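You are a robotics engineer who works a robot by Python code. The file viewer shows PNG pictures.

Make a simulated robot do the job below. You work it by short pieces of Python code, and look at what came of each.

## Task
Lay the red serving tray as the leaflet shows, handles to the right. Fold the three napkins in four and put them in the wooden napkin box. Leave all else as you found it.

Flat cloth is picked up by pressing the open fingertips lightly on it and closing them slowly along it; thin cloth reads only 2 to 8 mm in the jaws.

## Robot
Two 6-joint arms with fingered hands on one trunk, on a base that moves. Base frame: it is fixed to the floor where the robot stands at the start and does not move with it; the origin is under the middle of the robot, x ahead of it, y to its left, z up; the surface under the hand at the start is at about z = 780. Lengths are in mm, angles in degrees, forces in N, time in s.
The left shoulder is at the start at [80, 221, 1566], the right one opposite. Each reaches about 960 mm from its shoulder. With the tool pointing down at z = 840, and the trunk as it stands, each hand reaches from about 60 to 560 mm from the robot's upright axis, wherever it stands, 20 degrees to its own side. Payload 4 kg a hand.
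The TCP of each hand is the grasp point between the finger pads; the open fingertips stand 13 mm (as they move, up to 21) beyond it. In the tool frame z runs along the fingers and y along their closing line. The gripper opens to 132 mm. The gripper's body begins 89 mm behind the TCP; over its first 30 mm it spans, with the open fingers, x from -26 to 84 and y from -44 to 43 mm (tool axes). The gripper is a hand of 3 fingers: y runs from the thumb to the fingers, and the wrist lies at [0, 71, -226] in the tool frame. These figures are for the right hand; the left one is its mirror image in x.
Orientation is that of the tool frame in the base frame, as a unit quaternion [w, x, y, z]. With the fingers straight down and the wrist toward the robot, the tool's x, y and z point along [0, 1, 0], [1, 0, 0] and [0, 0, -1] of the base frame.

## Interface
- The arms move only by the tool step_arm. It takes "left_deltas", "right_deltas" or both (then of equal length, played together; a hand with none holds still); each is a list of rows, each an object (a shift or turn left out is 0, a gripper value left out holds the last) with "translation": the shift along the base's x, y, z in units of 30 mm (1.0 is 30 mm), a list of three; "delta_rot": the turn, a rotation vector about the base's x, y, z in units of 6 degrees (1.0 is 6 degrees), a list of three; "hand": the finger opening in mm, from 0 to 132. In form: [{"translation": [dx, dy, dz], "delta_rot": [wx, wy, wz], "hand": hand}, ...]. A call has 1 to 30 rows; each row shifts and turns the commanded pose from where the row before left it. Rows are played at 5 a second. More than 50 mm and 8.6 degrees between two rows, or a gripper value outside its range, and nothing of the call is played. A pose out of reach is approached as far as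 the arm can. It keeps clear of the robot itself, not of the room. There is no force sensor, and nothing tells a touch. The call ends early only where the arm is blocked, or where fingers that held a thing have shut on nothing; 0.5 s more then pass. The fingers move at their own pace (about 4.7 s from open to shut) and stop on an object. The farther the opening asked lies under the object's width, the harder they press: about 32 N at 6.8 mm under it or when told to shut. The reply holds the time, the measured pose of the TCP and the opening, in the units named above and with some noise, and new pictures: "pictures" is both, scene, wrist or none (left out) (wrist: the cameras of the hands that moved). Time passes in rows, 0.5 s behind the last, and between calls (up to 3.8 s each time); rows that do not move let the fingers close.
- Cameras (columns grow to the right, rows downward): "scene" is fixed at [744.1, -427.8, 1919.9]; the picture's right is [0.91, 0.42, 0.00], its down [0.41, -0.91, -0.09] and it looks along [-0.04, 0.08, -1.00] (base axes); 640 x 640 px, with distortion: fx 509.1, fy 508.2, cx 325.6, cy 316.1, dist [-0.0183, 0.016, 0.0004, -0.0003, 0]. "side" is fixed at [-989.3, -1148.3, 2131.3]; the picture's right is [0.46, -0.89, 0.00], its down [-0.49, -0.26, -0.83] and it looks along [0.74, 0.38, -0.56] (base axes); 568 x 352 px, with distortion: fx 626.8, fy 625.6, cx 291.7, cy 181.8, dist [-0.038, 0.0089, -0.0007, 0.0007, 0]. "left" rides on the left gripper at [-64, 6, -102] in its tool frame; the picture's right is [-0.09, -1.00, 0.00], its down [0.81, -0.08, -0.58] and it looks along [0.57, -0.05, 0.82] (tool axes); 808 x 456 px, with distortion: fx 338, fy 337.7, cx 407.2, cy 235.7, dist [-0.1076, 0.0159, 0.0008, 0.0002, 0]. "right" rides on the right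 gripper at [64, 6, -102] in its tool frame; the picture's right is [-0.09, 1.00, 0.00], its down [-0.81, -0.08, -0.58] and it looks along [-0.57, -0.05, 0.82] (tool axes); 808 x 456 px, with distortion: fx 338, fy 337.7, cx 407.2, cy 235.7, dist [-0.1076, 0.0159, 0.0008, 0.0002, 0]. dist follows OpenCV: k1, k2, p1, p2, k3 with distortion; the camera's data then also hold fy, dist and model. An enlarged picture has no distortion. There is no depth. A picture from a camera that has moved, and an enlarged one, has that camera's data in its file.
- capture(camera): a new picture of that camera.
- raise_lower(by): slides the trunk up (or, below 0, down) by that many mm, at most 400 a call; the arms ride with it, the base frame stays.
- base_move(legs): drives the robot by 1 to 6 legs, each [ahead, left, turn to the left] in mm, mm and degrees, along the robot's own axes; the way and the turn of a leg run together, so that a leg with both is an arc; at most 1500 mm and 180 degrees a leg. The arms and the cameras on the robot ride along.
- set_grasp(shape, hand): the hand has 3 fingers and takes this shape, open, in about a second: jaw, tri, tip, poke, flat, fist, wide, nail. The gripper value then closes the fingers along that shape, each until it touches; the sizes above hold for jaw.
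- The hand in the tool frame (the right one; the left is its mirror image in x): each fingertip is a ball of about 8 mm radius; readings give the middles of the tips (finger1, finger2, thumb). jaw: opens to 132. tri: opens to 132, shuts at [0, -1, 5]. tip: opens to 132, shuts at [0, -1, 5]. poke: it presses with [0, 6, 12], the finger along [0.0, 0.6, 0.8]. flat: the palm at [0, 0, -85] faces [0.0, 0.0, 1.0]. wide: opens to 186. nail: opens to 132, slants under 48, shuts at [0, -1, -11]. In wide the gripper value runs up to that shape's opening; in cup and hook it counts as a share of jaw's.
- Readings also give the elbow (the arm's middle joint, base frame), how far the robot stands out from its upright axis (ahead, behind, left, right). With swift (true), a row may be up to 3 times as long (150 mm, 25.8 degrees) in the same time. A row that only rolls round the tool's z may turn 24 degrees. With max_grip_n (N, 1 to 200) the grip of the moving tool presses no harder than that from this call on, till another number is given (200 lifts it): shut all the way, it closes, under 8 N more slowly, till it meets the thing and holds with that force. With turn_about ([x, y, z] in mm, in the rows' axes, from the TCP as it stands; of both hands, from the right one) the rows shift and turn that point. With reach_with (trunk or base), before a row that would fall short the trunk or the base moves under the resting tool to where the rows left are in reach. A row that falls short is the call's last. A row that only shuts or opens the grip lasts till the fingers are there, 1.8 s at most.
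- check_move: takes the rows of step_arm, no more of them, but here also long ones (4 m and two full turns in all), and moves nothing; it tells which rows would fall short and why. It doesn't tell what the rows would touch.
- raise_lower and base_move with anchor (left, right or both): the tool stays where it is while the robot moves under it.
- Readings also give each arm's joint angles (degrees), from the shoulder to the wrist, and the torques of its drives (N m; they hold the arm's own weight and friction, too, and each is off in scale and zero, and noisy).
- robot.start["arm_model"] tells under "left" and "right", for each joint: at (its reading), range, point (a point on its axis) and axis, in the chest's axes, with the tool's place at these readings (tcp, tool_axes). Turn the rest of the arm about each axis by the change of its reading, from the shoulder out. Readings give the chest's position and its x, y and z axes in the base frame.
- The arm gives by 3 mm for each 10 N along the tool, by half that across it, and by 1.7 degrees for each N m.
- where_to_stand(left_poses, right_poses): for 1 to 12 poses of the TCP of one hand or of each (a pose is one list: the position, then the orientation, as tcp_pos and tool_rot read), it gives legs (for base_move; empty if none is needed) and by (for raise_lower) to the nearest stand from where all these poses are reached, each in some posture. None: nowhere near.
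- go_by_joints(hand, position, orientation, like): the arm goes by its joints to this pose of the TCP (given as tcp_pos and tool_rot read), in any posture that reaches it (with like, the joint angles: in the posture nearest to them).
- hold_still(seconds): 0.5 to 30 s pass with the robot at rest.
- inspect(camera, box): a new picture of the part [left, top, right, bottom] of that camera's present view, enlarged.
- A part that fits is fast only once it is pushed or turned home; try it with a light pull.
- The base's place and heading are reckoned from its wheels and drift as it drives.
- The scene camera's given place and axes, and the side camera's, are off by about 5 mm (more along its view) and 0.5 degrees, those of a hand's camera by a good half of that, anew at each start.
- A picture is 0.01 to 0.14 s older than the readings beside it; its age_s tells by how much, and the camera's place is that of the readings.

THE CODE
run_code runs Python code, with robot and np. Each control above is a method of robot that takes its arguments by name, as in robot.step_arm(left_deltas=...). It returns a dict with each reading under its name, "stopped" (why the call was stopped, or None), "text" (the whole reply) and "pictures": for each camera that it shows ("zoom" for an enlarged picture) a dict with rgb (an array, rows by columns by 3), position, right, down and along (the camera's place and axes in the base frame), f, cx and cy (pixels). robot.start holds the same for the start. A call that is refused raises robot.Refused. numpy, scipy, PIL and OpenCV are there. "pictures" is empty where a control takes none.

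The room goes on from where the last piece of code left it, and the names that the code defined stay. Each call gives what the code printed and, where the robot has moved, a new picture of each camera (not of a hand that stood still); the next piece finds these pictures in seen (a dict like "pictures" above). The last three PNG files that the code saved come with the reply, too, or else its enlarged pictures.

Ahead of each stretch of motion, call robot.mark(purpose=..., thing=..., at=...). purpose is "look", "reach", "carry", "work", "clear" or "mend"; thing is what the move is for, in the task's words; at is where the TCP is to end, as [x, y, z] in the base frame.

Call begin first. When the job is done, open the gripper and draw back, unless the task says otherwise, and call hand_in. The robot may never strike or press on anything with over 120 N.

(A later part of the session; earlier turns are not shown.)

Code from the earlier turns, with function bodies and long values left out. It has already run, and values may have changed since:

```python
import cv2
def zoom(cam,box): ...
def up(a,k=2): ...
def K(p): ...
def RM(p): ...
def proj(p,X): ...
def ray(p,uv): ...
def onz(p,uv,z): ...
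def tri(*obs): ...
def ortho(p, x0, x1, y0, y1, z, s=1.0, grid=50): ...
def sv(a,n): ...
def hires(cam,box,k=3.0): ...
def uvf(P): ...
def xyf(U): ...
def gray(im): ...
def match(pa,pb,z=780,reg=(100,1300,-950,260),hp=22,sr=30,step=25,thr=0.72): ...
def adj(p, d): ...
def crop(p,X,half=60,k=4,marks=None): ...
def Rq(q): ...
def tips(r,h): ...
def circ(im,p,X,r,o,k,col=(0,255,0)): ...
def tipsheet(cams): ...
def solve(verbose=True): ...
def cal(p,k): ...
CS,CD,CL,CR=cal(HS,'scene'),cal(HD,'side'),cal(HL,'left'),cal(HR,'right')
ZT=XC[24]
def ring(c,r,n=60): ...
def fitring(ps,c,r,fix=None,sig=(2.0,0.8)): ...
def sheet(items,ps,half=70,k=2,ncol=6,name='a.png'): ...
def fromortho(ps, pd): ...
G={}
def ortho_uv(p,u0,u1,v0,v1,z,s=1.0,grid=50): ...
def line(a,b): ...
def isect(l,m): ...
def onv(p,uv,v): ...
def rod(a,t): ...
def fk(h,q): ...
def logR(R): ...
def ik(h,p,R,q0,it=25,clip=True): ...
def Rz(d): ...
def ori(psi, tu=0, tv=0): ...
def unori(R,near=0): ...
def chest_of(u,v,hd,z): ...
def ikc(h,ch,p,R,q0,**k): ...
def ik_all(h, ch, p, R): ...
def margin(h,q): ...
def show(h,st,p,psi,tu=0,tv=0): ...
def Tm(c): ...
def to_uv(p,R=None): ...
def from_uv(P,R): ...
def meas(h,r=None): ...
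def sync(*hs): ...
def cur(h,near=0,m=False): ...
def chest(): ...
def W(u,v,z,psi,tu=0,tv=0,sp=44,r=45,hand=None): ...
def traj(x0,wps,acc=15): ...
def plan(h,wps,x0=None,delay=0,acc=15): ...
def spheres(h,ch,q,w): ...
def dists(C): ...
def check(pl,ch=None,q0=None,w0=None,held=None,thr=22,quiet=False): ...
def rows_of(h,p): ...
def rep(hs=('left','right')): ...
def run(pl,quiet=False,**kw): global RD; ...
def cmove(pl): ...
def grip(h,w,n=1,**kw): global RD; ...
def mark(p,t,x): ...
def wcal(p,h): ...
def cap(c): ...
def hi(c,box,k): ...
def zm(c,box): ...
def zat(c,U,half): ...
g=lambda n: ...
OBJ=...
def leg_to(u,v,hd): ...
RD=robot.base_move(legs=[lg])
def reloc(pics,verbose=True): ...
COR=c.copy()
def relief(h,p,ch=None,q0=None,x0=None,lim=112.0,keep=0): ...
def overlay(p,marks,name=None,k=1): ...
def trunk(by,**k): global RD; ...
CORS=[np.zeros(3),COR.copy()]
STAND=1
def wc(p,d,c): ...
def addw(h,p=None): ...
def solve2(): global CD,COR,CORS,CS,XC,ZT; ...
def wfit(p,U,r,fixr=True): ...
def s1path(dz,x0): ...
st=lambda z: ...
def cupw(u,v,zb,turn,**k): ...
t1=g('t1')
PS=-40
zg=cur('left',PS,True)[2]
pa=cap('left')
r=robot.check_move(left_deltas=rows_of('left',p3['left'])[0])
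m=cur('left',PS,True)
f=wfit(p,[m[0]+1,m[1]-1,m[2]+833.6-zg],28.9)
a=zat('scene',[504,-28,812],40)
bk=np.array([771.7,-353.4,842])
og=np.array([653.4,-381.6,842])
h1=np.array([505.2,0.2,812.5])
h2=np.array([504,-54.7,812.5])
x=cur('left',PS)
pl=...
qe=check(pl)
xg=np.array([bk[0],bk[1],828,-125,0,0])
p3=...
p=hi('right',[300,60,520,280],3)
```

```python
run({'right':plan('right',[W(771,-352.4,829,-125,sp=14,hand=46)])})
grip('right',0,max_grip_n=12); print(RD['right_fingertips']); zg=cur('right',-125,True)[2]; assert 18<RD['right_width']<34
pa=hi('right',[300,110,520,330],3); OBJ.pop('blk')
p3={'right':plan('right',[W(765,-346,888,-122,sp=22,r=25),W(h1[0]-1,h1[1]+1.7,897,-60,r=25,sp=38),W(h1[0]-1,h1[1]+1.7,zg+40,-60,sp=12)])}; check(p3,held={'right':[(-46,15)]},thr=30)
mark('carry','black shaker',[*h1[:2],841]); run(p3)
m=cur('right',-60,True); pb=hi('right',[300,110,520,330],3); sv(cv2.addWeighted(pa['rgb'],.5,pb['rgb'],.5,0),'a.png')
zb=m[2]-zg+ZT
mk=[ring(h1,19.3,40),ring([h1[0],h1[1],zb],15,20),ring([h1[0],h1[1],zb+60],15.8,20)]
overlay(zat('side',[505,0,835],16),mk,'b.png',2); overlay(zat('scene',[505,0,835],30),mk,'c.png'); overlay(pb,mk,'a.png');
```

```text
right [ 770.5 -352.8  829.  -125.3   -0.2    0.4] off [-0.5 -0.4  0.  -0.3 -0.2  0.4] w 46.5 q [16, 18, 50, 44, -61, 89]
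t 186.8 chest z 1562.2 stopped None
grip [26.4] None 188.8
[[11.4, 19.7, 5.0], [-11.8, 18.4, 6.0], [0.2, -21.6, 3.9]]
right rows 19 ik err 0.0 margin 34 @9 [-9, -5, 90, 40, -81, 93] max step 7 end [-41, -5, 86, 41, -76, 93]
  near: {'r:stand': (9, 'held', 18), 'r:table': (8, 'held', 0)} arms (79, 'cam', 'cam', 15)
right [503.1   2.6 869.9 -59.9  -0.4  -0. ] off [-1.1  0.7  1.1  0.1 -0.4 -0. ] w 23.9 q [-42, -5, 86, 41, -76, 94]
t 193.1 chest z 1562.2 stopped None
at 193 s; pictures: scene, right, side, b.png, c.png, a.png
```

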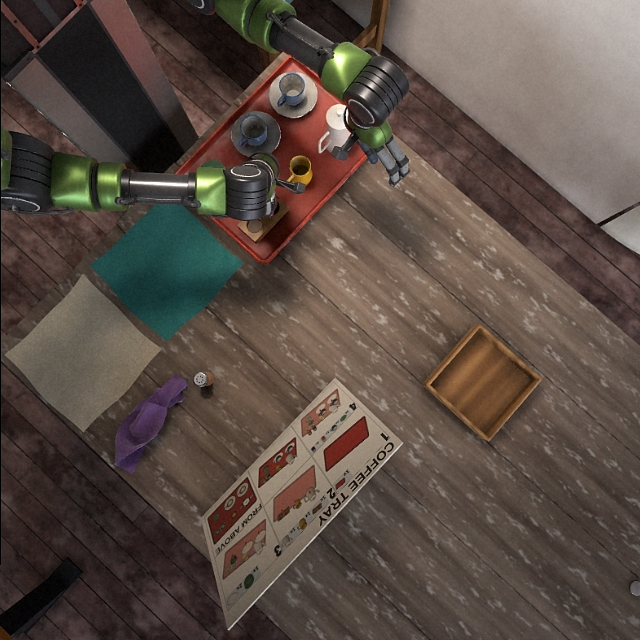

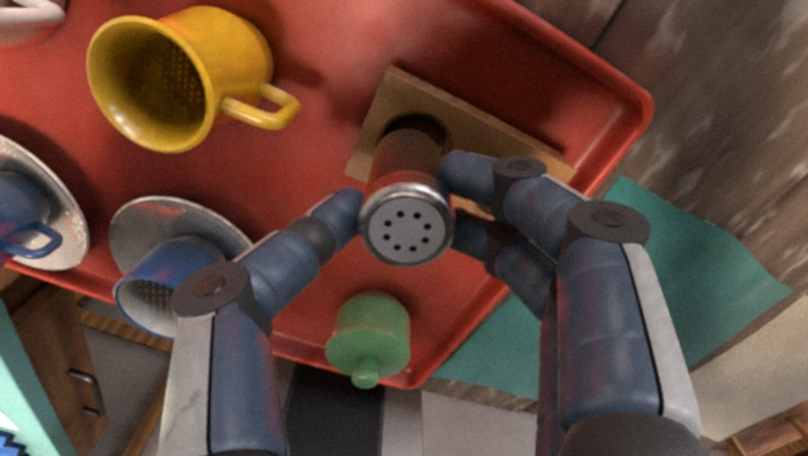

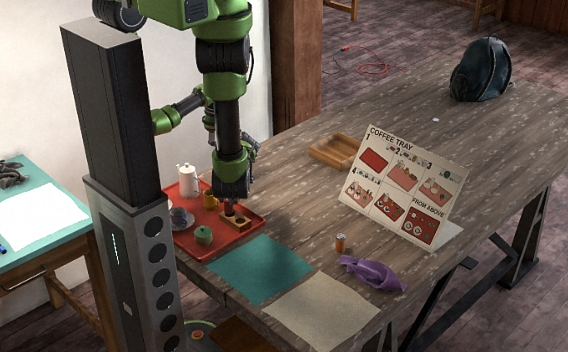

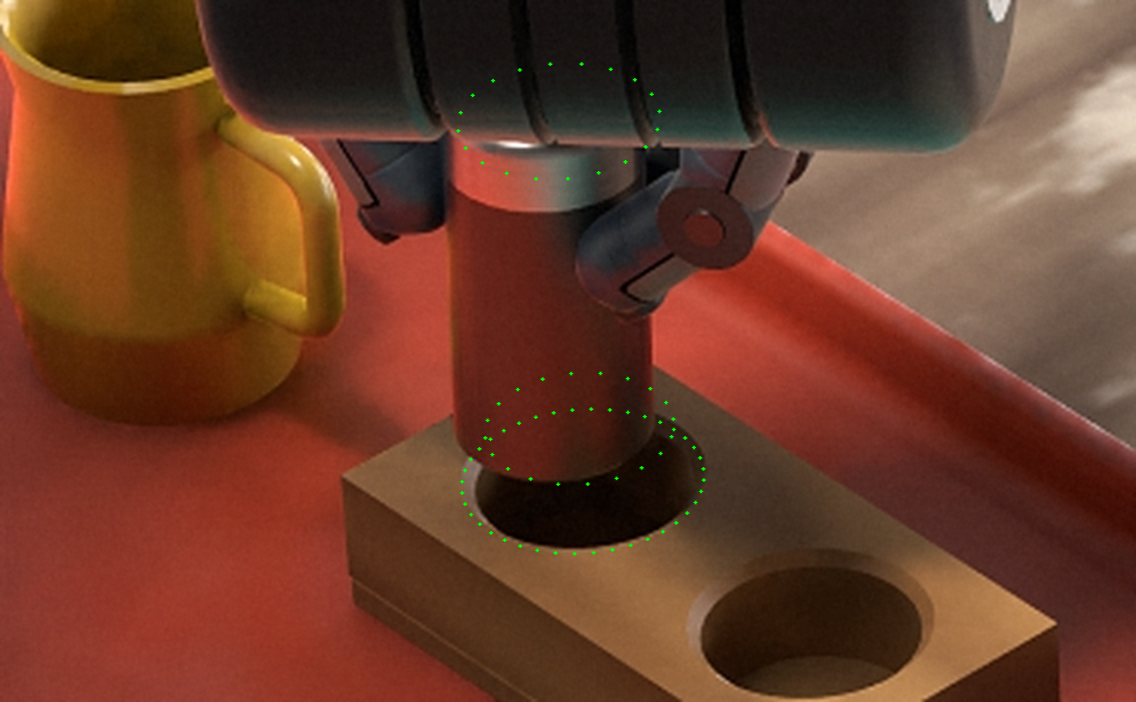

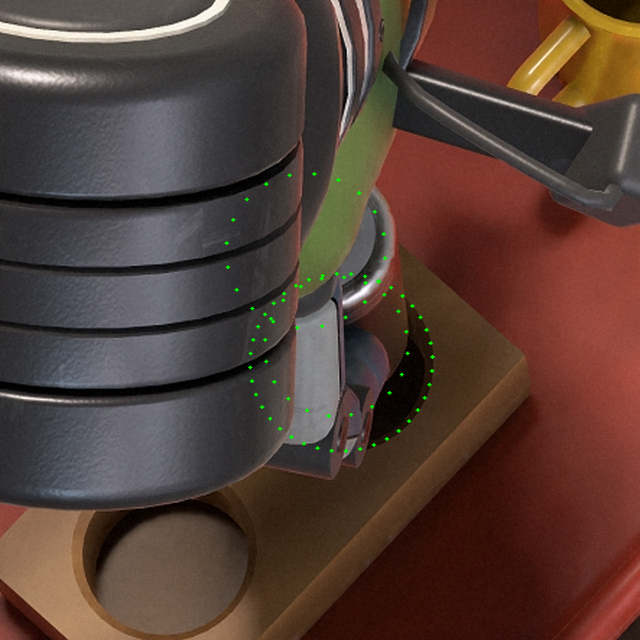

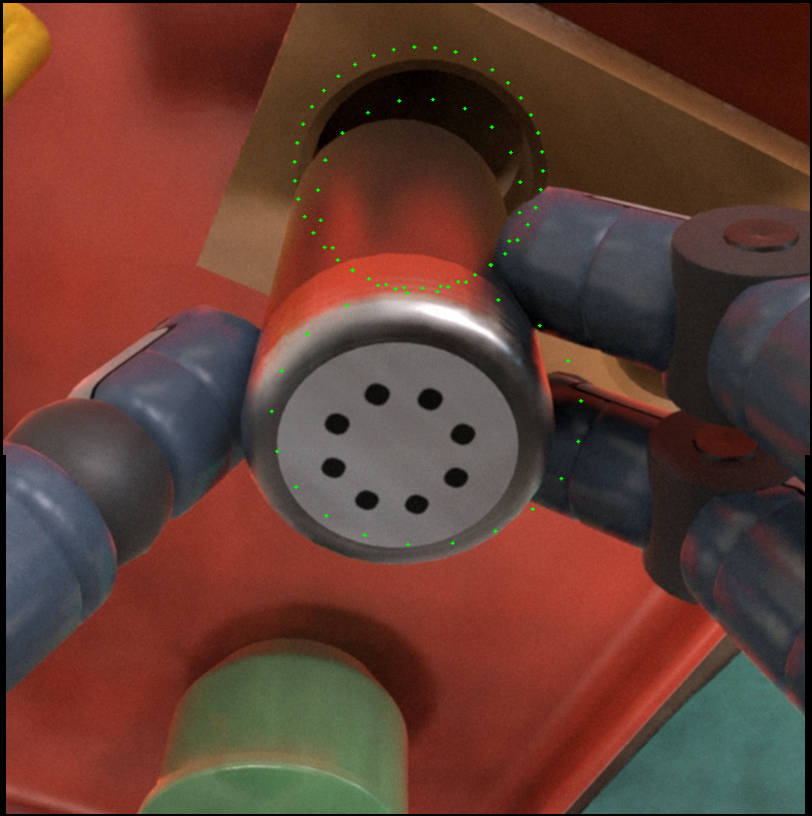

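```python
x=cur('right',-60); u_,v_=x[0]+2.7,x[1]-2.4
run({'right':plan('right',[W(u_,v_,x[2]-4,-60,sp=6,r=2),W(u_,v_,zg+10.5,-60,sp=7)])})
overlay(zat('side',[505,0,825],16),[],'b.png',1.5);
```

```text
right [506.2   0.1 840.9 -60.   -0.3   0. ] off [-0.7  0.6  1.6  0.  -0.3  0. ] w 23.9 q [-41, -4, 80, 42, -72, 90]
t 194.5 chest z 1562.3 stopped None
at 195 s; pictures: scene, right, side, b.png
```

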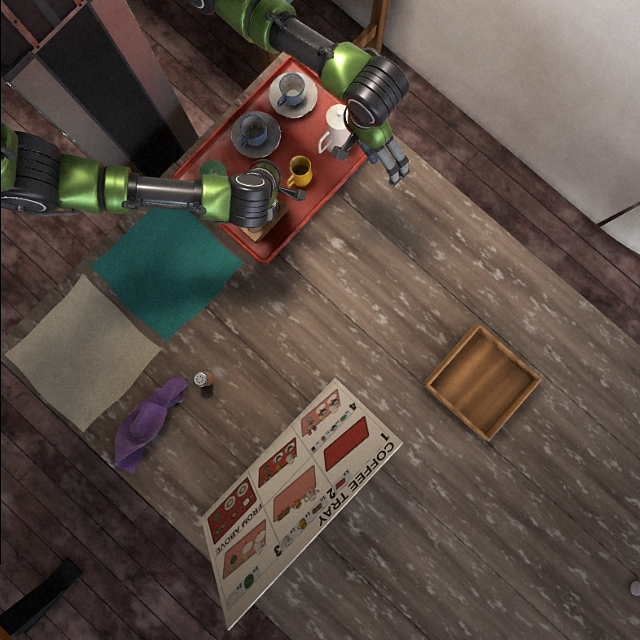

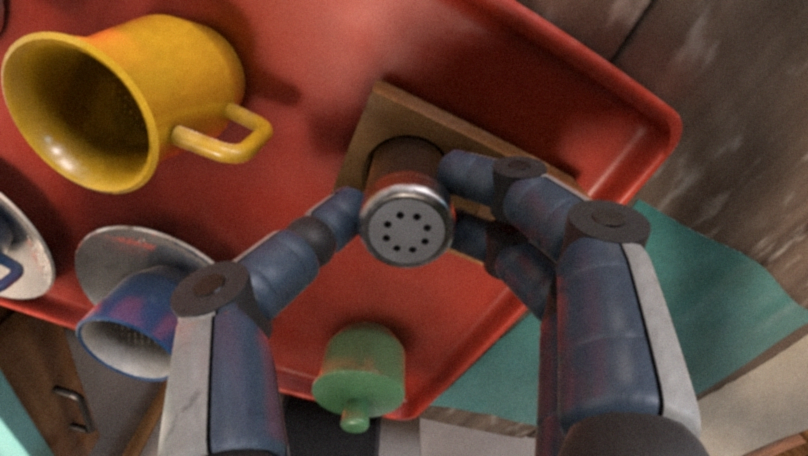

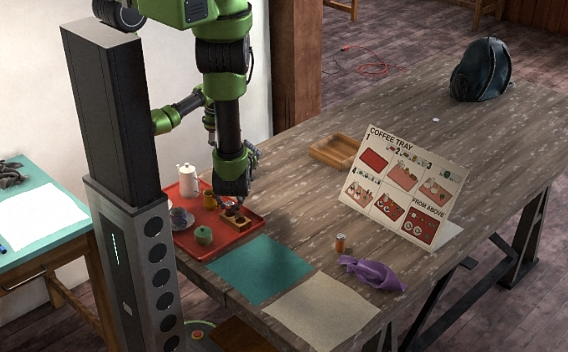

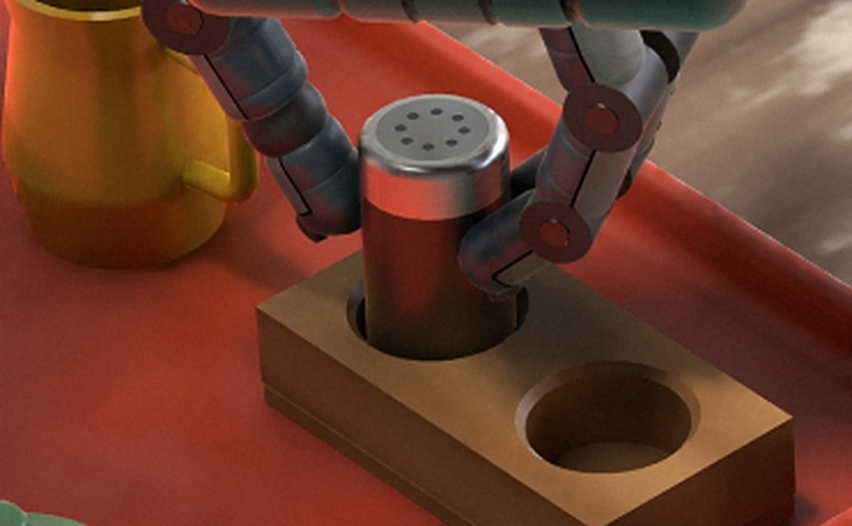

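```python
mark('clear','black shaker',[506,0,890]); grip('right',48)
OBJ['blk']=(505,0,16,858); OBJ['org']=(*og[:2],16,846); x=cur('right',-60)
pl={'right':relief('right',plan('right',[W(x[0],x[1],890,-60,sp=20,r=18),W(og[0]-3,og[1]+6,892,-58,r=25,hand=52),W(og[0],og[1],866,-58,sp=16)]))}; check(pl); cmove(pl)
mark('reach','orange shaker',[*og[:2],829]); run(pl)
p=hi('right',[300,60,520,280],3); overlay(p,[ring(og,15.8,24)],'a.png'); print(wfit(p,og+[0,0,3.5],12.5))
```

```text
grip [47.1] None 195.7
right max lean 4.0
right rows 16 ik err 0.0 margin 4 @12 [19, 4, 80, 26, -111, 42] max step 8 end [22, 11, 66, 24, -110, 38]
  near: {'r:org': (16, 'tip', 15), 'r:stand': (21, 'tip', 0), 'r:blk': (6, 'tip', 0)} arms (85, 'cam', 'cam', 2)
right every row is in reach
right fingertips at the last pose, as now bent (base frame): [[530.0, -584.0, 861.0], [507.0, -591.0, 861.0], [502.0, -525.0, 861.0]]
right [ 652.9 -382.5  866.8  -58.2   -0.4   -0. ] off [-0.5 -0.9  0.8 -0.2 -0.4 -0. ] w 51.1 q [22, 10, 68, 24, -111, 39]
t 199.3 chest z 1562.2 stopped None
[ 654.6 -382.4  845.5   13.3]
at 199 s; pictures: scene, right, side, a.png
```

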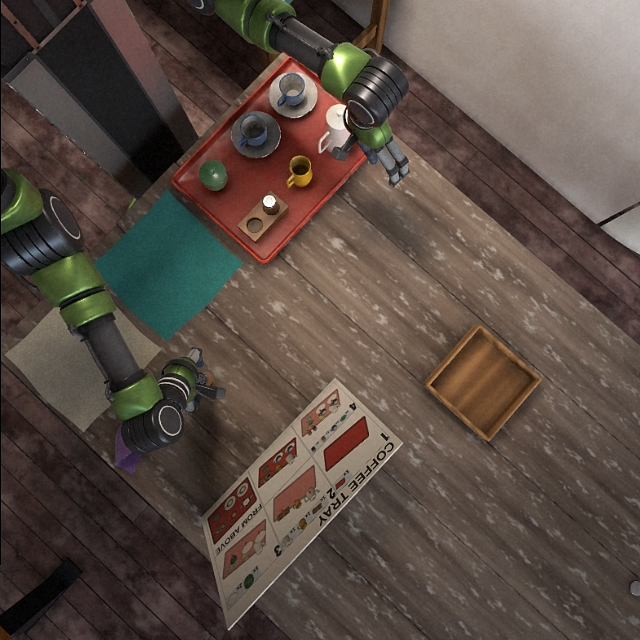

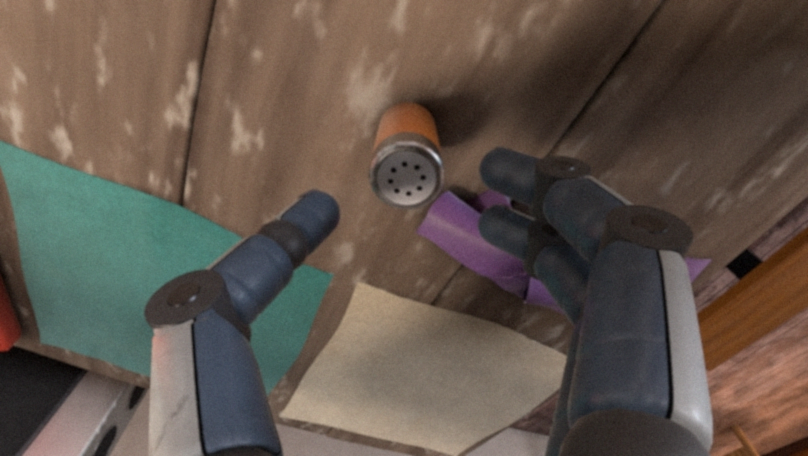

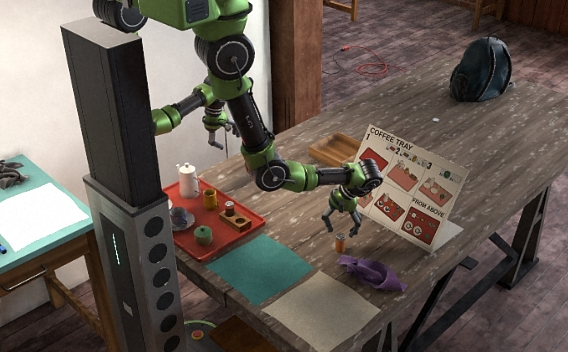

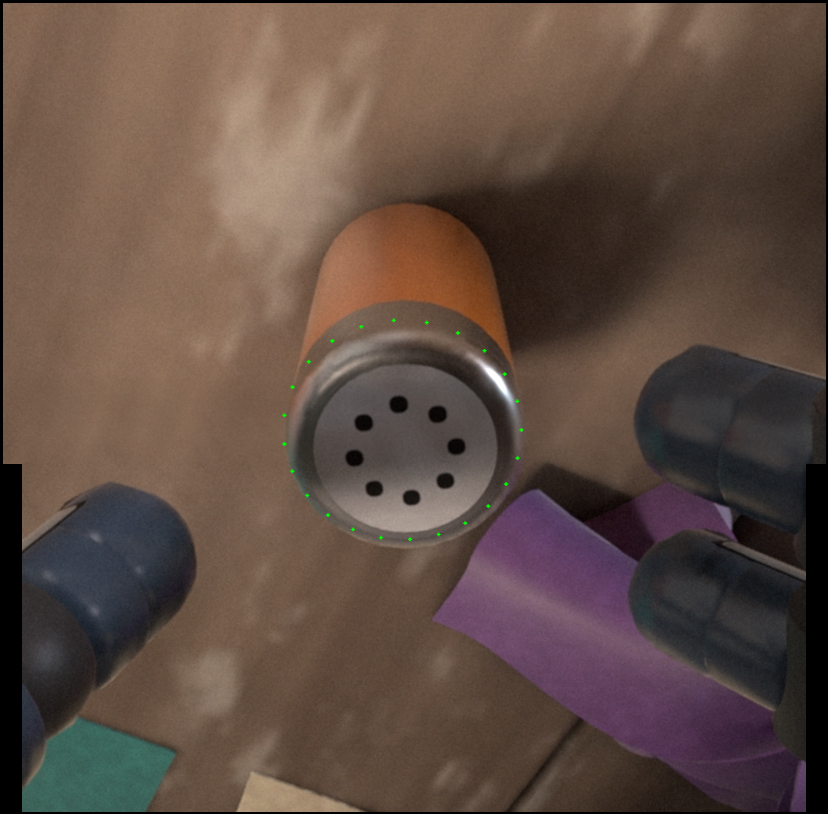

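```python
run({'right':plan('right',[W(653.2,-381.6,828.5,-58,sp=14,hand=46)])})
grip('right',0,max_grip_n=12); print(RD['right_fingertips']); zg=cur('right',-58,True)[2]; assert 18<RD['right_width']<34
OBJ.pop('org')
p3={'right':relief('right',plan('right',[W(648,-374,875,-58,sp=22,r=25),W(h2[0]+1.7,h2[1]-3,889,-34,r=18,sp=38),W(h2[0]+1.7,h2[1]-.8,zg+39,-34,sp=10)]),lim=113)}; check(p3,held={'right':[(-46,15)]},thr=30); cmove(p3)
mark('carry','orange shaker',[*h2[:2],841]); run(p3)
m=cur('right',-34,True); pb=hi('right',[300,110,520,330],3); zb=m[2]-zg+ZT
mk=[ring(h2,19.3,40),ring([h2[0],h2[1],zb],15,20)]
overlay(zat('side',[504,-55,835],16),mk,'b.png',2); overlay(pb,mk,'a.png');
```

```text
right [ 652.6 -381.6  828.8  -58.2   -0.4   -0. ] off [-0.6  0.   0.3 -0.2 -0.4 -0. ] w 44.6 q [22, 13, 58, 23, -104, 36]
t 200.5 chest z 1562.2 stopped None
grip [24.8] None 202.6
[[11.5, 19.7, 5.3], [-12.0, 17.5, 5.5], [0.1, -21.9, 4.4]]
right max lean 0.0
right rows 16 ik err 0.0 margin 3 @3 [17, 5, 76, 26, -112, 42] max step 7 end [-34, -5, 86, 37, -97, 67]
  near: {'r:stand': (8, 'held', 15), 'r:blk': (23, 'tip', 15), 'r:table': (8, 'held', 0)} arms (116, 'cam', 'cam', 13)
right every row is in reach
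right fingertips at the last pose, as now bent (base frame): [[487.0, -210.0, 863.0], [467.0, -223.0, 863.0], [452.0, -184.0, 864.0]]
right [505.7 -55.2 868.2 -34.2  -0.2  -0.3] off [-0.   0.3  0.4 -0.2 -0.2 -0.3] w 24.8 q [-34, -6, 86, 37, -97, 68]
t 206.2 chest z 1562.2 stopped None
at 206 s; pictures: scene, right, side, b.png, a.png
```

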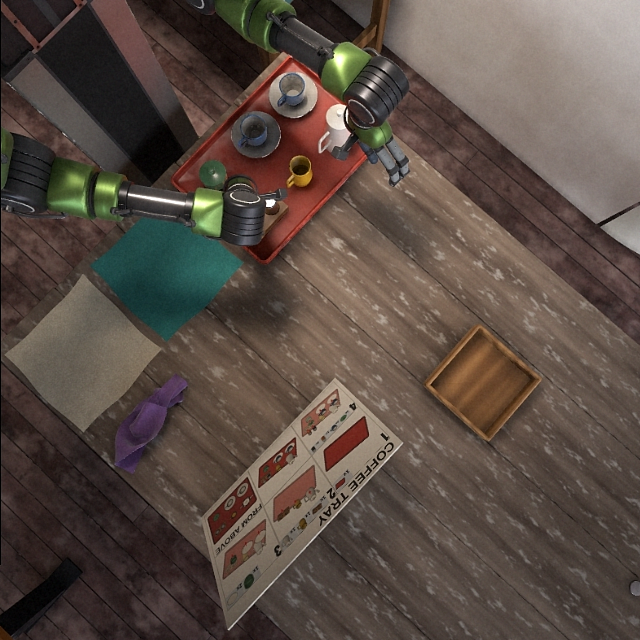

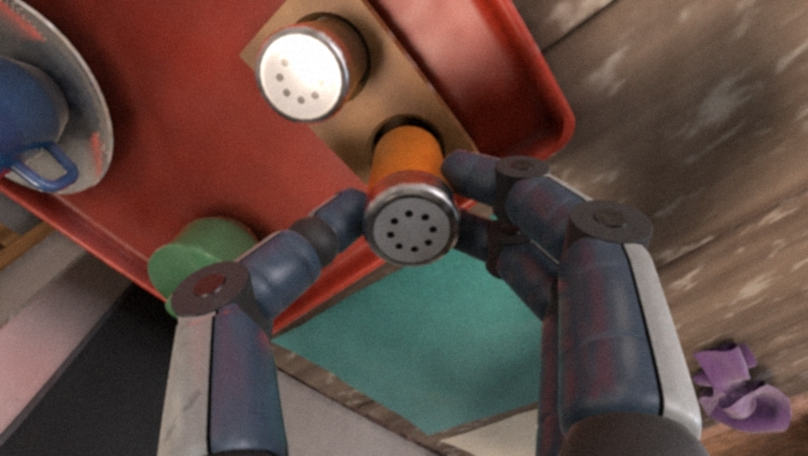

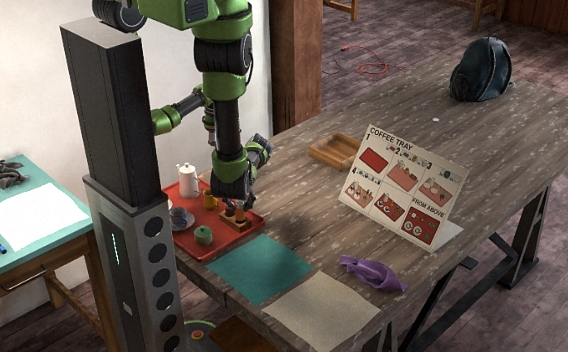

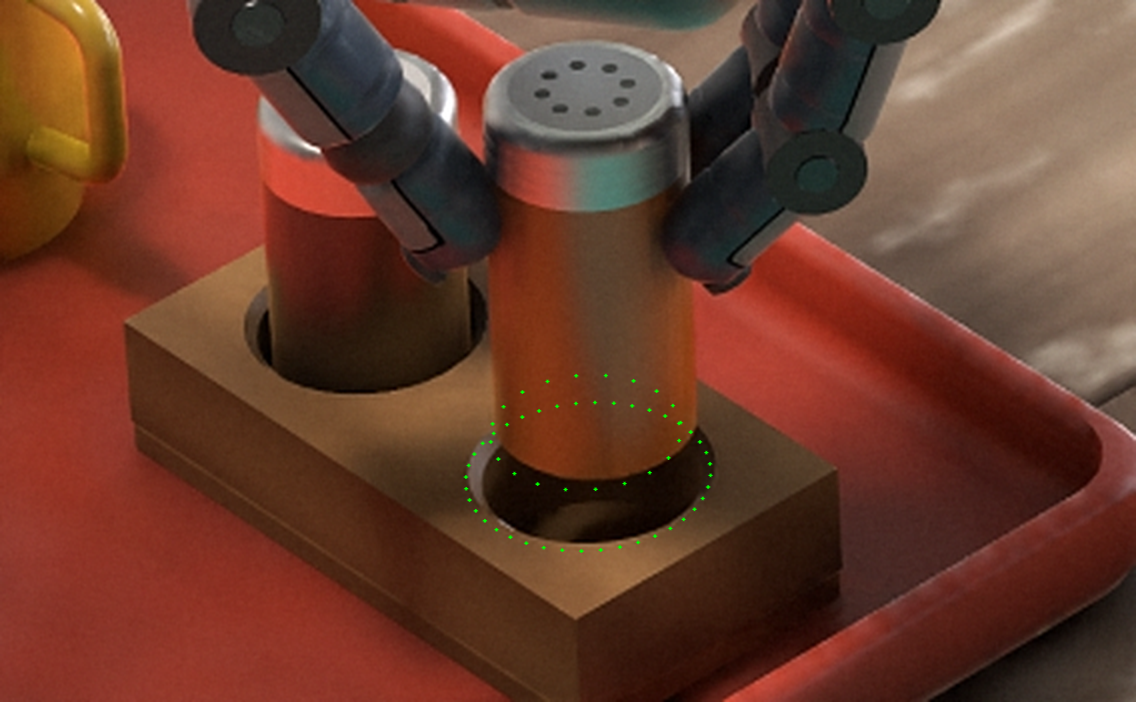

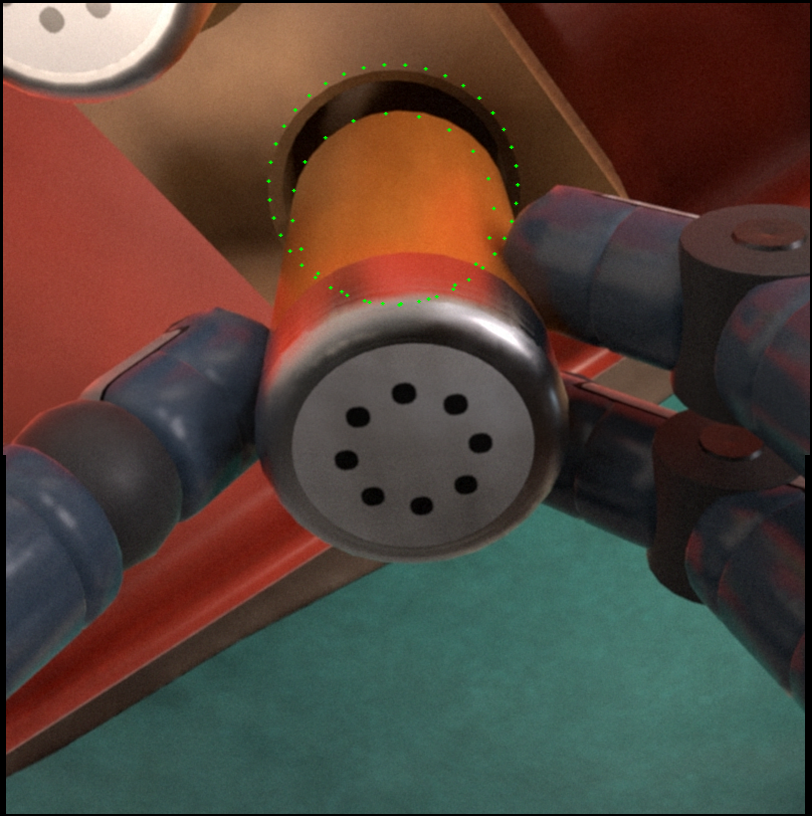

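```python
x=cur('right',-34); u_,v_=x[0]-1.2,x[1]-.4
run({'right':plan('right',[W(u_,v_,x[2]-4,-34,sp=6,r=2),W(u_,v_,zg+10.8,-34,sp=7)])})
mark('clear','orange shaker',[680,-90,950]); grip('right',46)
OBJ['org']=(504,-55,16,858)
pl={'right':relief('right',plan('right',[W(u_,v_,892,-34,sp=20,r=18),W(680,-90,945,-5,14,0,hand=56)]))}; check(pl); cmove(pl)
```

```text
right [504.  -55.8 840.6 -34.2  -0.2  -0.3] off [-0.5  0.1  1.  -0.2 -0.2 -0.3] w 24.8 q [-35, -4, 80, 37, -93, 65]
t 207.6 chest z 1562.2 stopped None
grip [45.9] None 208.7
right max lean 17.7
right rows 11 ik err 0.0 margin 3 @10 [-24, 8, 86, 14, -112, 32] max step 8 end [-24, 8, 86, 14, -112, 32]
  near: {'r:stand': (21, 'tip', 0), 'r:blk': (21, 'fing', 0), 'r:org': (6, 'tip', 0)} arms (93, 'cam', 'cam', 5)
right every row is in reach
right fingertips at the last pose, as now bent (base frame): [[655.0, -287.0, 950.0], [645.0, -309.0, 948.0], [595.0, -274.0, 931.0]]
at 209 s; pictures: scene, right, side
```

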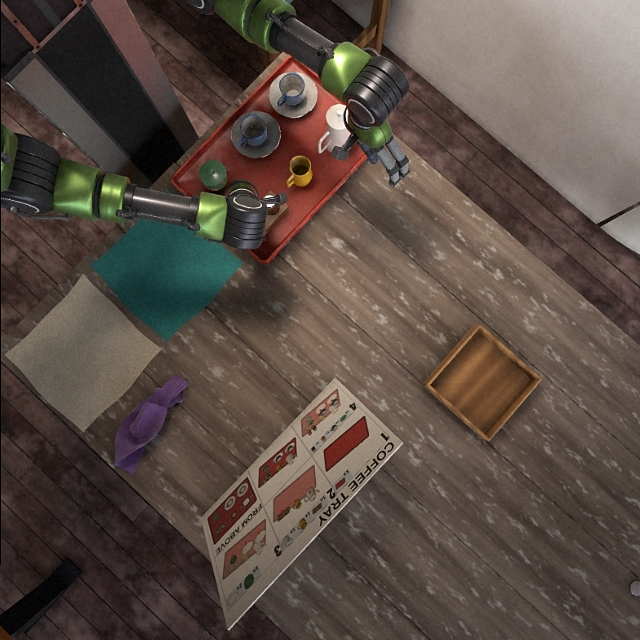

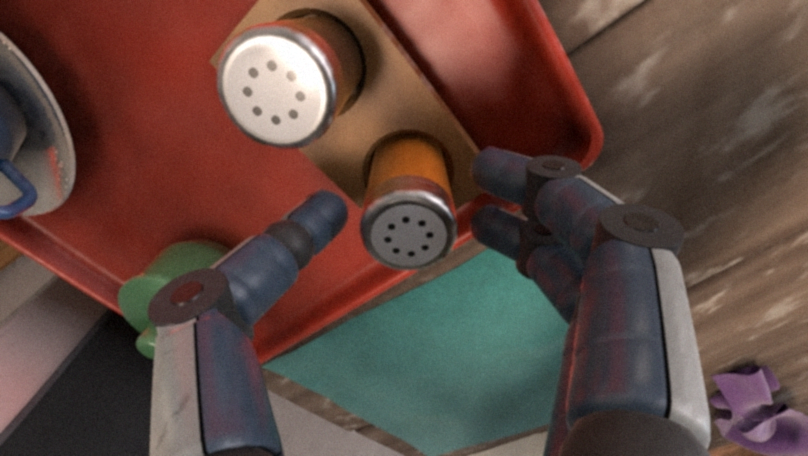

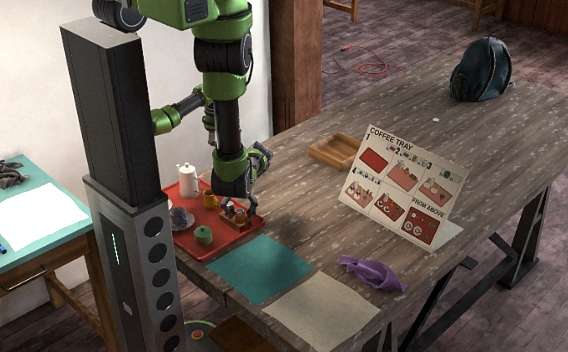

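```python
run(pl)
def drive(u,v,hd,**k):
    global RD,STAND
    RD=robot.base_move(legs=[leg_to(u,v,hd)],**k); CORS.append(COR.copy()); STAND=len(CORS)-1; sync(); rep(); print(chest()[0],RD['robot x, y, heading'])
mark('reach','teal napkin',[505,-355,795]); drive(40,-390,0)
PL2=addw('left'); PR2=addw('right'); solve2(); rep()
a=hi('scene',[160,40,400,280],3); sv(ortho_uv(a,260,620,-150,340,830,2.2,0),'a.png')
```

```text
right [680.1 -89.9 945.2  -5.1  17.3   1.4] off [ 0.1  0.1  0.2 -0.1 -0.4 -0.2] w 55.5 q [-25, 7, 87, 14, -112, 32]
t 211.4 chest z 1562.2 stopped None
left [ 502.5 -142.1  973.7   -7.7   28.     0.3] off [0. 0. 0. 0. 0. 0.] w 56.1 q [2, -8, 108, -6, -111, -10]
right [ 520.6 -411.   945.    -4.7   17.4    1.5] off [0. 0. 0. 0. 0. 0.] w 55.5 q [-25, 7, 87, 14, -112, 32]
t 214.5 chest z 1562.2 stopped None
[  51.2 -386.1 1562.2] [-70.9, -382.7, -16.8]
left matches 96
right matches 37
[(77, [-0.3, -0.0], np.float64(0.4)), (70, [0.3, -0.1], np.float64(0.4)), (90, [-0.8, 0.1], np.float64(0.4)), (28, [-0.2, -0.6], np.float64(0.4)), (46, [0.7, -0.1], np.float64(0.5)), (11, [1.8, 0.5], np.float64(0.8)), (34, [0.2, -0.1], np.float64(0.2)), (186, [-0.8, 0.5], np.float64(0.6)), (96, [-0.3, -0.0], np.float64(0.3)), (37, [0.2, 0.1], np.float64(0.3))]
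scene [-7.28, -7.7, -5.02, 0.31, 0.47, 0.04]
side [-1.49, 0.99, 7.7, -0.01, 0.3, 0.07]
left [2.53, -1.31, -1.21, 0.24, 0.03, -0.1]
right [0.93, 2.05, -1.56, -0.28, -0.23, 0.16]
z 781.8 cor [[0.91, -1.27, 0.18], [-0.56, -0.68, -0.04]]
left [ 500.4 -144.   973.7   -8.    28.     0.2] off [0. 0. 0. 0. 0. 0.] w 56.1 q [2, -8, 108, -6, -111, -10]
right [ 517.5 -412.9  945.    -4.9   17.4    1.4] off [0. 0. 0. 0. 0. 0.] w 55.5 q [-25, 7, 87, 14, -112, 32]
t 214.5 chest z 1562.2 stopped None
at 215 s; pictures: scene, right, left, side, a.png
```

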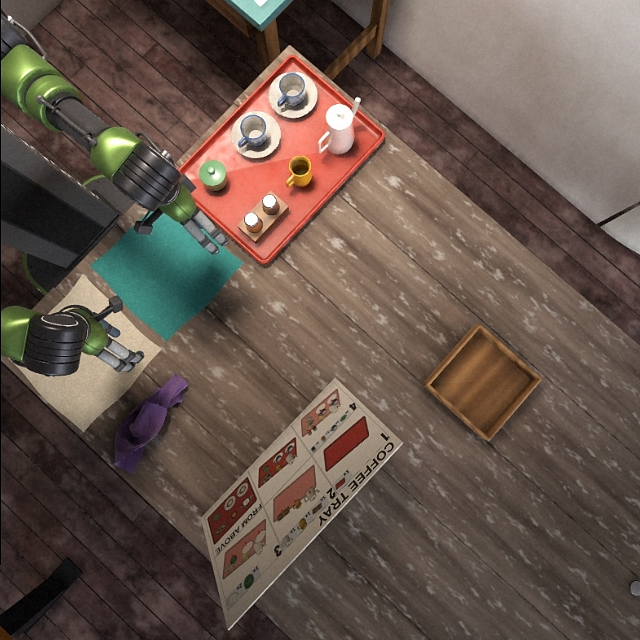

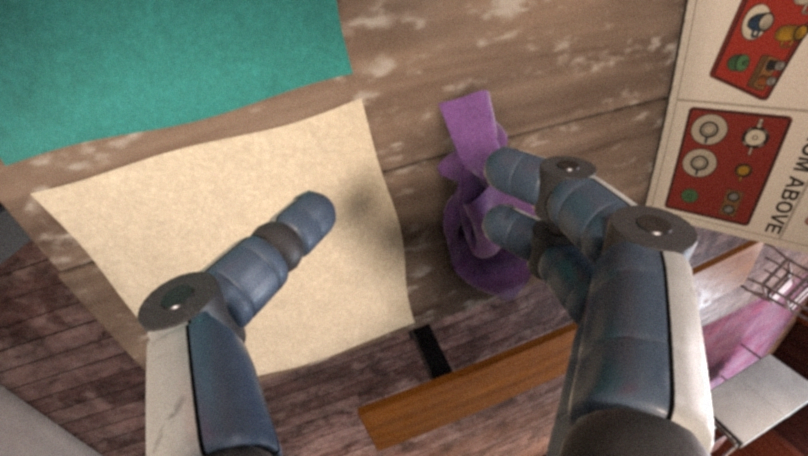

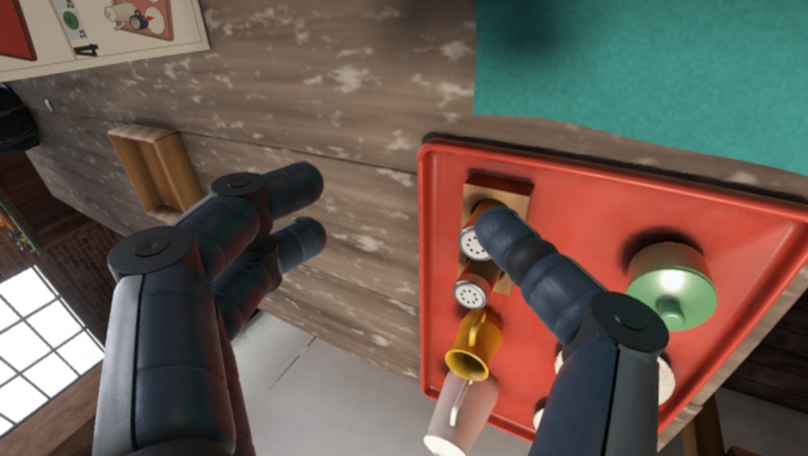

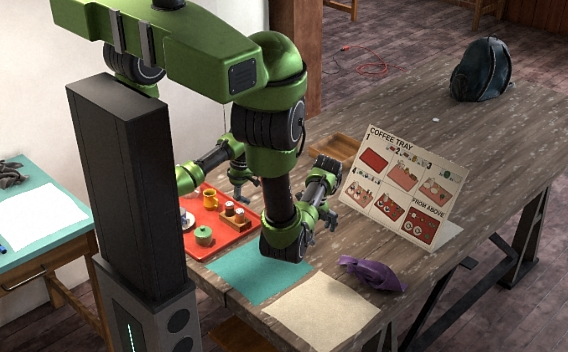

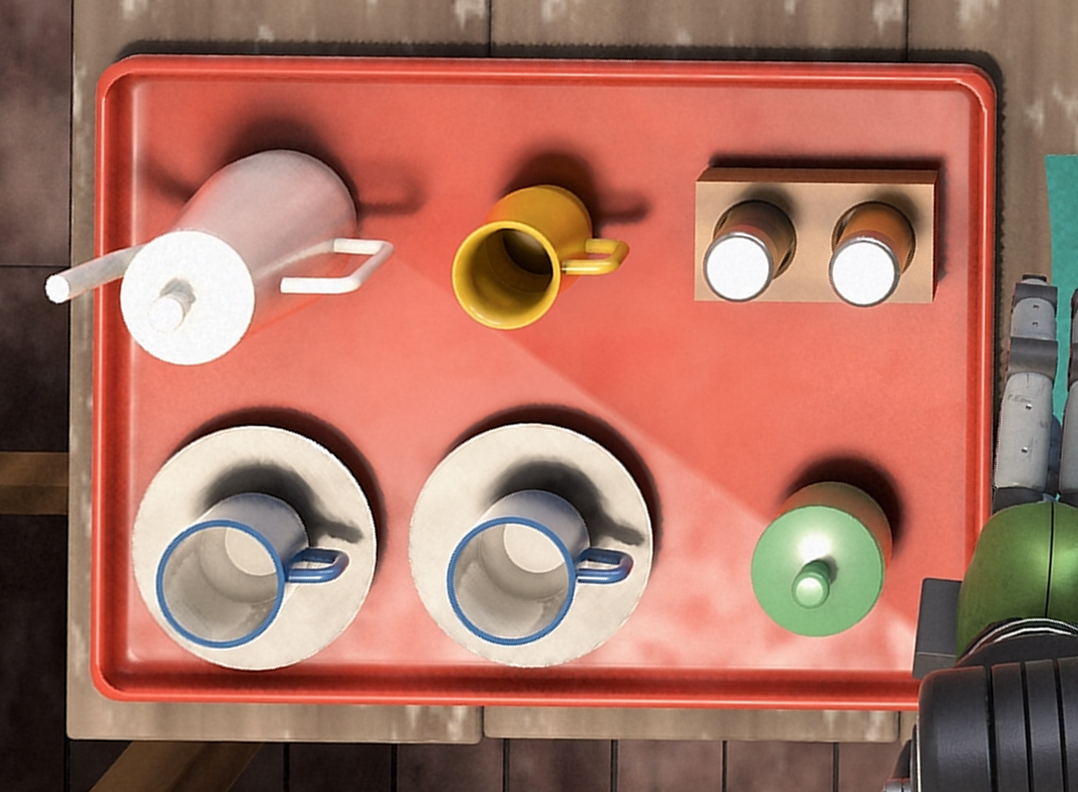

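```python
NS=hi('scene',[0,180,260,490],3.5)
sv(ortho_uv(NS,250,720,-690,-90,ZT+1,2.4,50),'a.png')
sv(ortho_uv(CS,250,720,-690,-90,ZT+1,2.4,50),'b.png')
ch=chest(); print(ch)
```

```text
(array([  48.2, -386.2, 1562.2]), array([[ 1., -0.,  0.],
       [ 0.,  1.,  0.],
       [-0., -0.,  1.]]))
at 215 s; pictures: a.png, b.png
```

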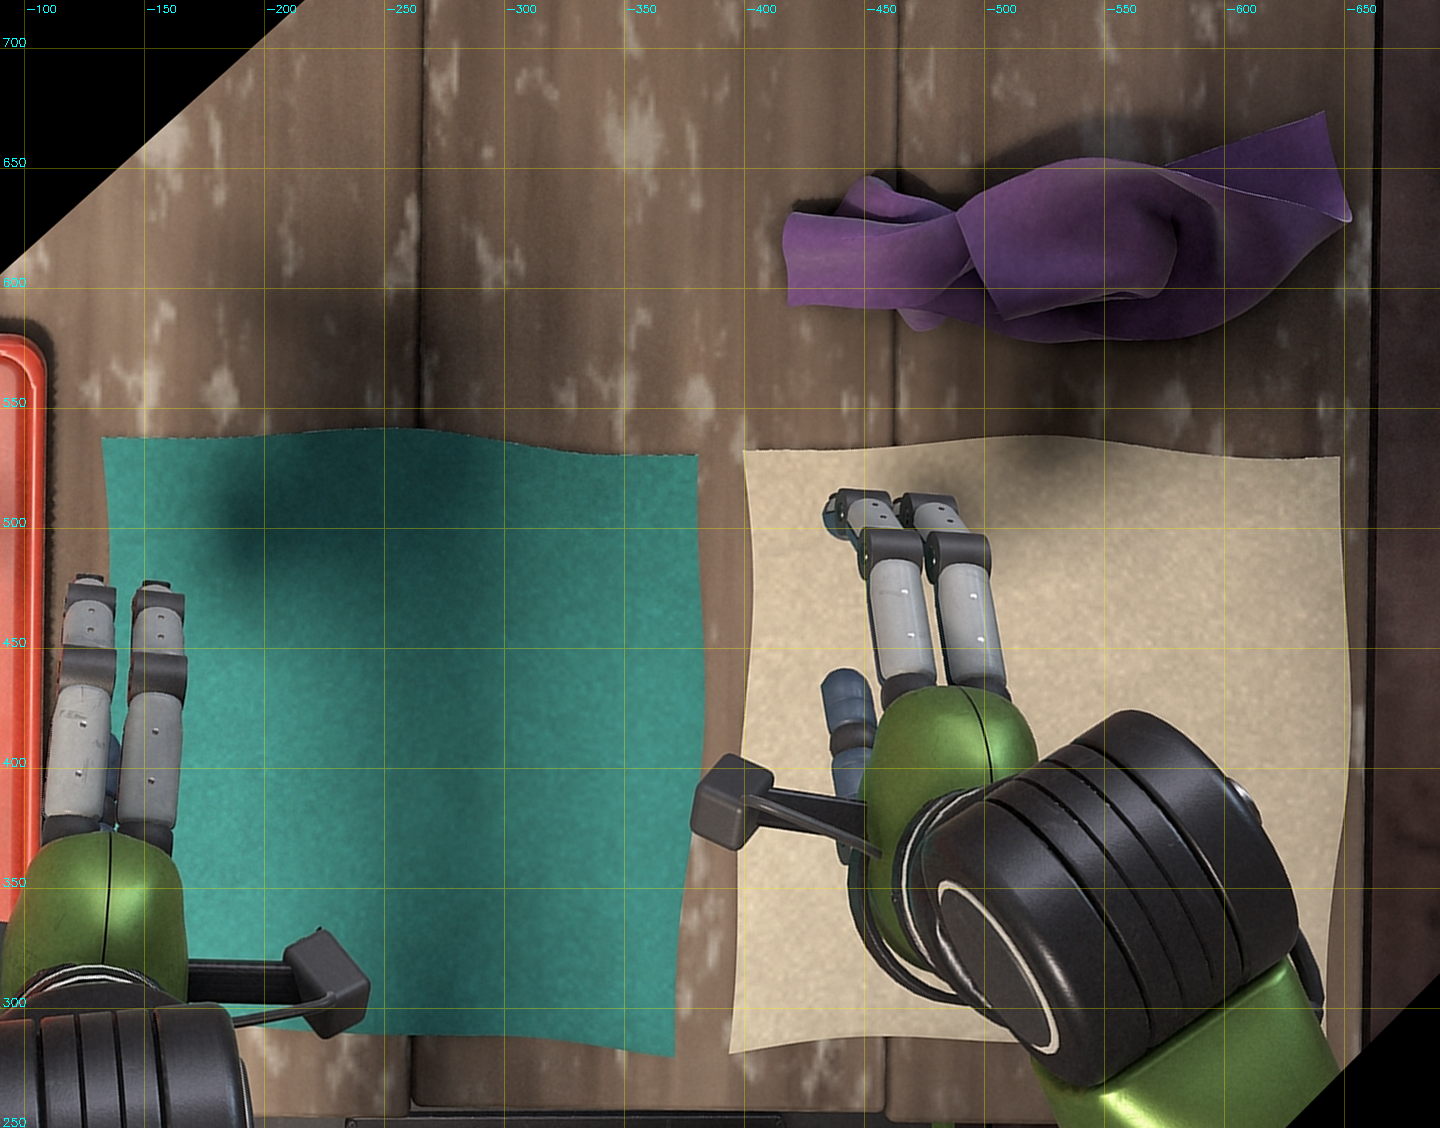

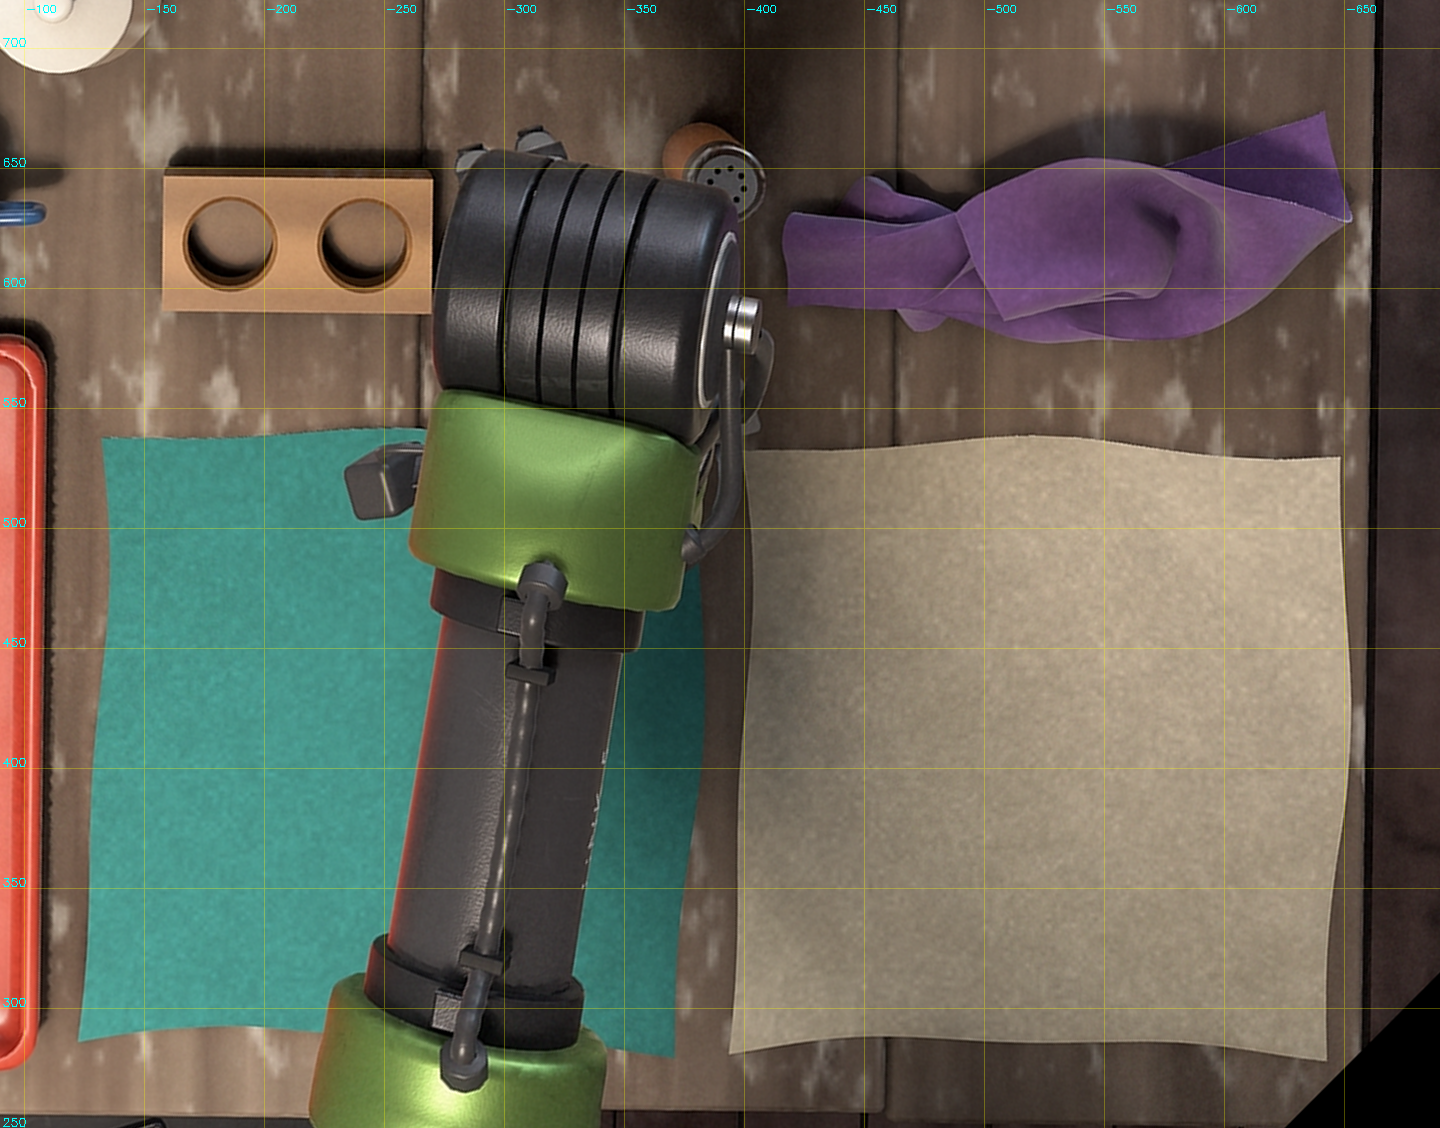

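```python
mark('reach','teal napkin',[512,-357,793]); trunk(-72)
def edge(A,B,ins,back):
    # points `ins` in from the ends of edge A-B, `back` toward the napkin's middle (to the right of A->B)
    A,B=np.array(A,float),np.array(B,float); e=(B-A)/np.linalg.norm(B-A); n=np.array([e[1],-e[0]])
    return A+e*ins+n*back,B-e*ins+n*back,np.degrees(np.arctan2(-n[1],-n[0]))
pL,pR,ps=edge((538,-132.5),(530.5,-381),23,20); print(pL,pR,ps)
pl={'left':relief('left',plan('left',[W(*pL,840,ps,6,0,r=25,hand=28,sp=30),W(*pL,806,ps,2,0,sp=14)])),'right':relief('right',plan('right',[W(*pR,840,ps,6,0,r=25,hand=28,sp=30),W(*pR,806,ps,2,0,sp=14)]))}
qe=check(pl)
def cm2(pl):
    n=max(len(p) for p in pl.values()); st_=int(np.ceil(n/30)); P={h:(p+[p[-1]]*(n-len(p)))[::-1][::st_][::-1] for h,p in pl.items()}
    print(robot.check_move(**{h+'_deltas':rows_of(h,p)[0] for h,p in P.items()})['text'][:600])
def foldwp(p,d,L,z1,psi,t0,t1,H=95,sp=22):
    # carry the pinch from p over the distance L along d on a low arc
    out=[]
    for s,hh in ((.10,.50),(.30,.90),(.55,1.0),(.80,.70),(.95,.30),(1,0)):
        q=np.array(p[:2])+np.array(d)*L*s; t=t0+(t1-t0)*min(1,s*1.8)
        out.append(W(*q,z1+H*hh,psi,-t*d[0],-t*d[1],sp=sp,r=30))
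    return out
dF=-np.array([np.cos(np.radians(ps)),np.sin(np.radians(ps))])
fo={h:plan(h,foldwp(p,dF,205,800,ps,2,24,85),x0=[*p,793,ps,2,0]) for h,p in (('left',pL),('right',pR))}
check(fo,q0=qe,w0={'left':2,'right':2}); cm2({h:pl[h]+[pl[h][-1]]*(8-len(pl[h]))+fo[h] for h in pl})
```

```text
left [ 500.2 -144.2  902.8   -7.8   28.1    0.3] off [0. 0. 0. 0. 0. 0.] w 56.1 q [2, -8, 108, -6, -111, -10]
right [ 517.5 -413.4  873.8   -4.9   17.4    1.4] off [0. 0. 0. 0. 0. 0.] w 55.5 q [-25, 7, 87, 14, -112, 32]
t 215.9 chest z 1489.5 stopped None
[ 517.3 -154.9] [ 511.2 -357.4] -1.7287241090027554
left max lean 29.8
right max lean 17.8
left rows 9 ik err 0.0 margin 3 @5 [1, 3, 86, -2, -112, -3] max step 5 end [1, 8, 75, -2, -112, -3]
right rows 7 ik err 0.0 margin 4 @2 [-28, 14, 73, 17, -111, 33] max step 8 end [-28, 25, 48, 19, -106, 30]
  near: {'l:table': (8, 'tip', 8), 'r:table': (11, 'tip', 6)} arms (32, 'cam', 'cam', 8)
left rows 15 ik err 44.1 margin 0 @0 [1, 14, 65, -2, -115, -3] max step 10 end [6, -31, 108, -2, -93, -7]
right rows 15 ik err 0.0 margin 0 @4 [-34, 9, 84, 18, -115, 41] max step 10 end [-59, -11, 94, 14, -91, 60]
  near: {'l:table': (2, 'tip', 14), 'r:table': (2, 'tip', 14)} arms (31, 'cam', 'cam', 14)
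left hand would fall short: row 11, 12, 13, 14 (row 11: joint 5 at its end (1 is at the shoulder); short by 19.0 mm and 1.0 degrees; another posture of the arm reaches the last pose; with reach_with the robot looks for a place from which the rows are in reach)
left fingertips at the last pose, as now bent (base frame): [[285.0, -256.0, 810.0], [293.0, -234.0, 810.0], [225.0, -224.0, 781.0]]
right fingertips at the last pose, as now bent (base frame): [[227.0, -424.0, 809.0], [219.0, -447.0, 809.0], [160.0, -415.0, 780.0]]
at 216 s; pictures: scene, right, left, side
```

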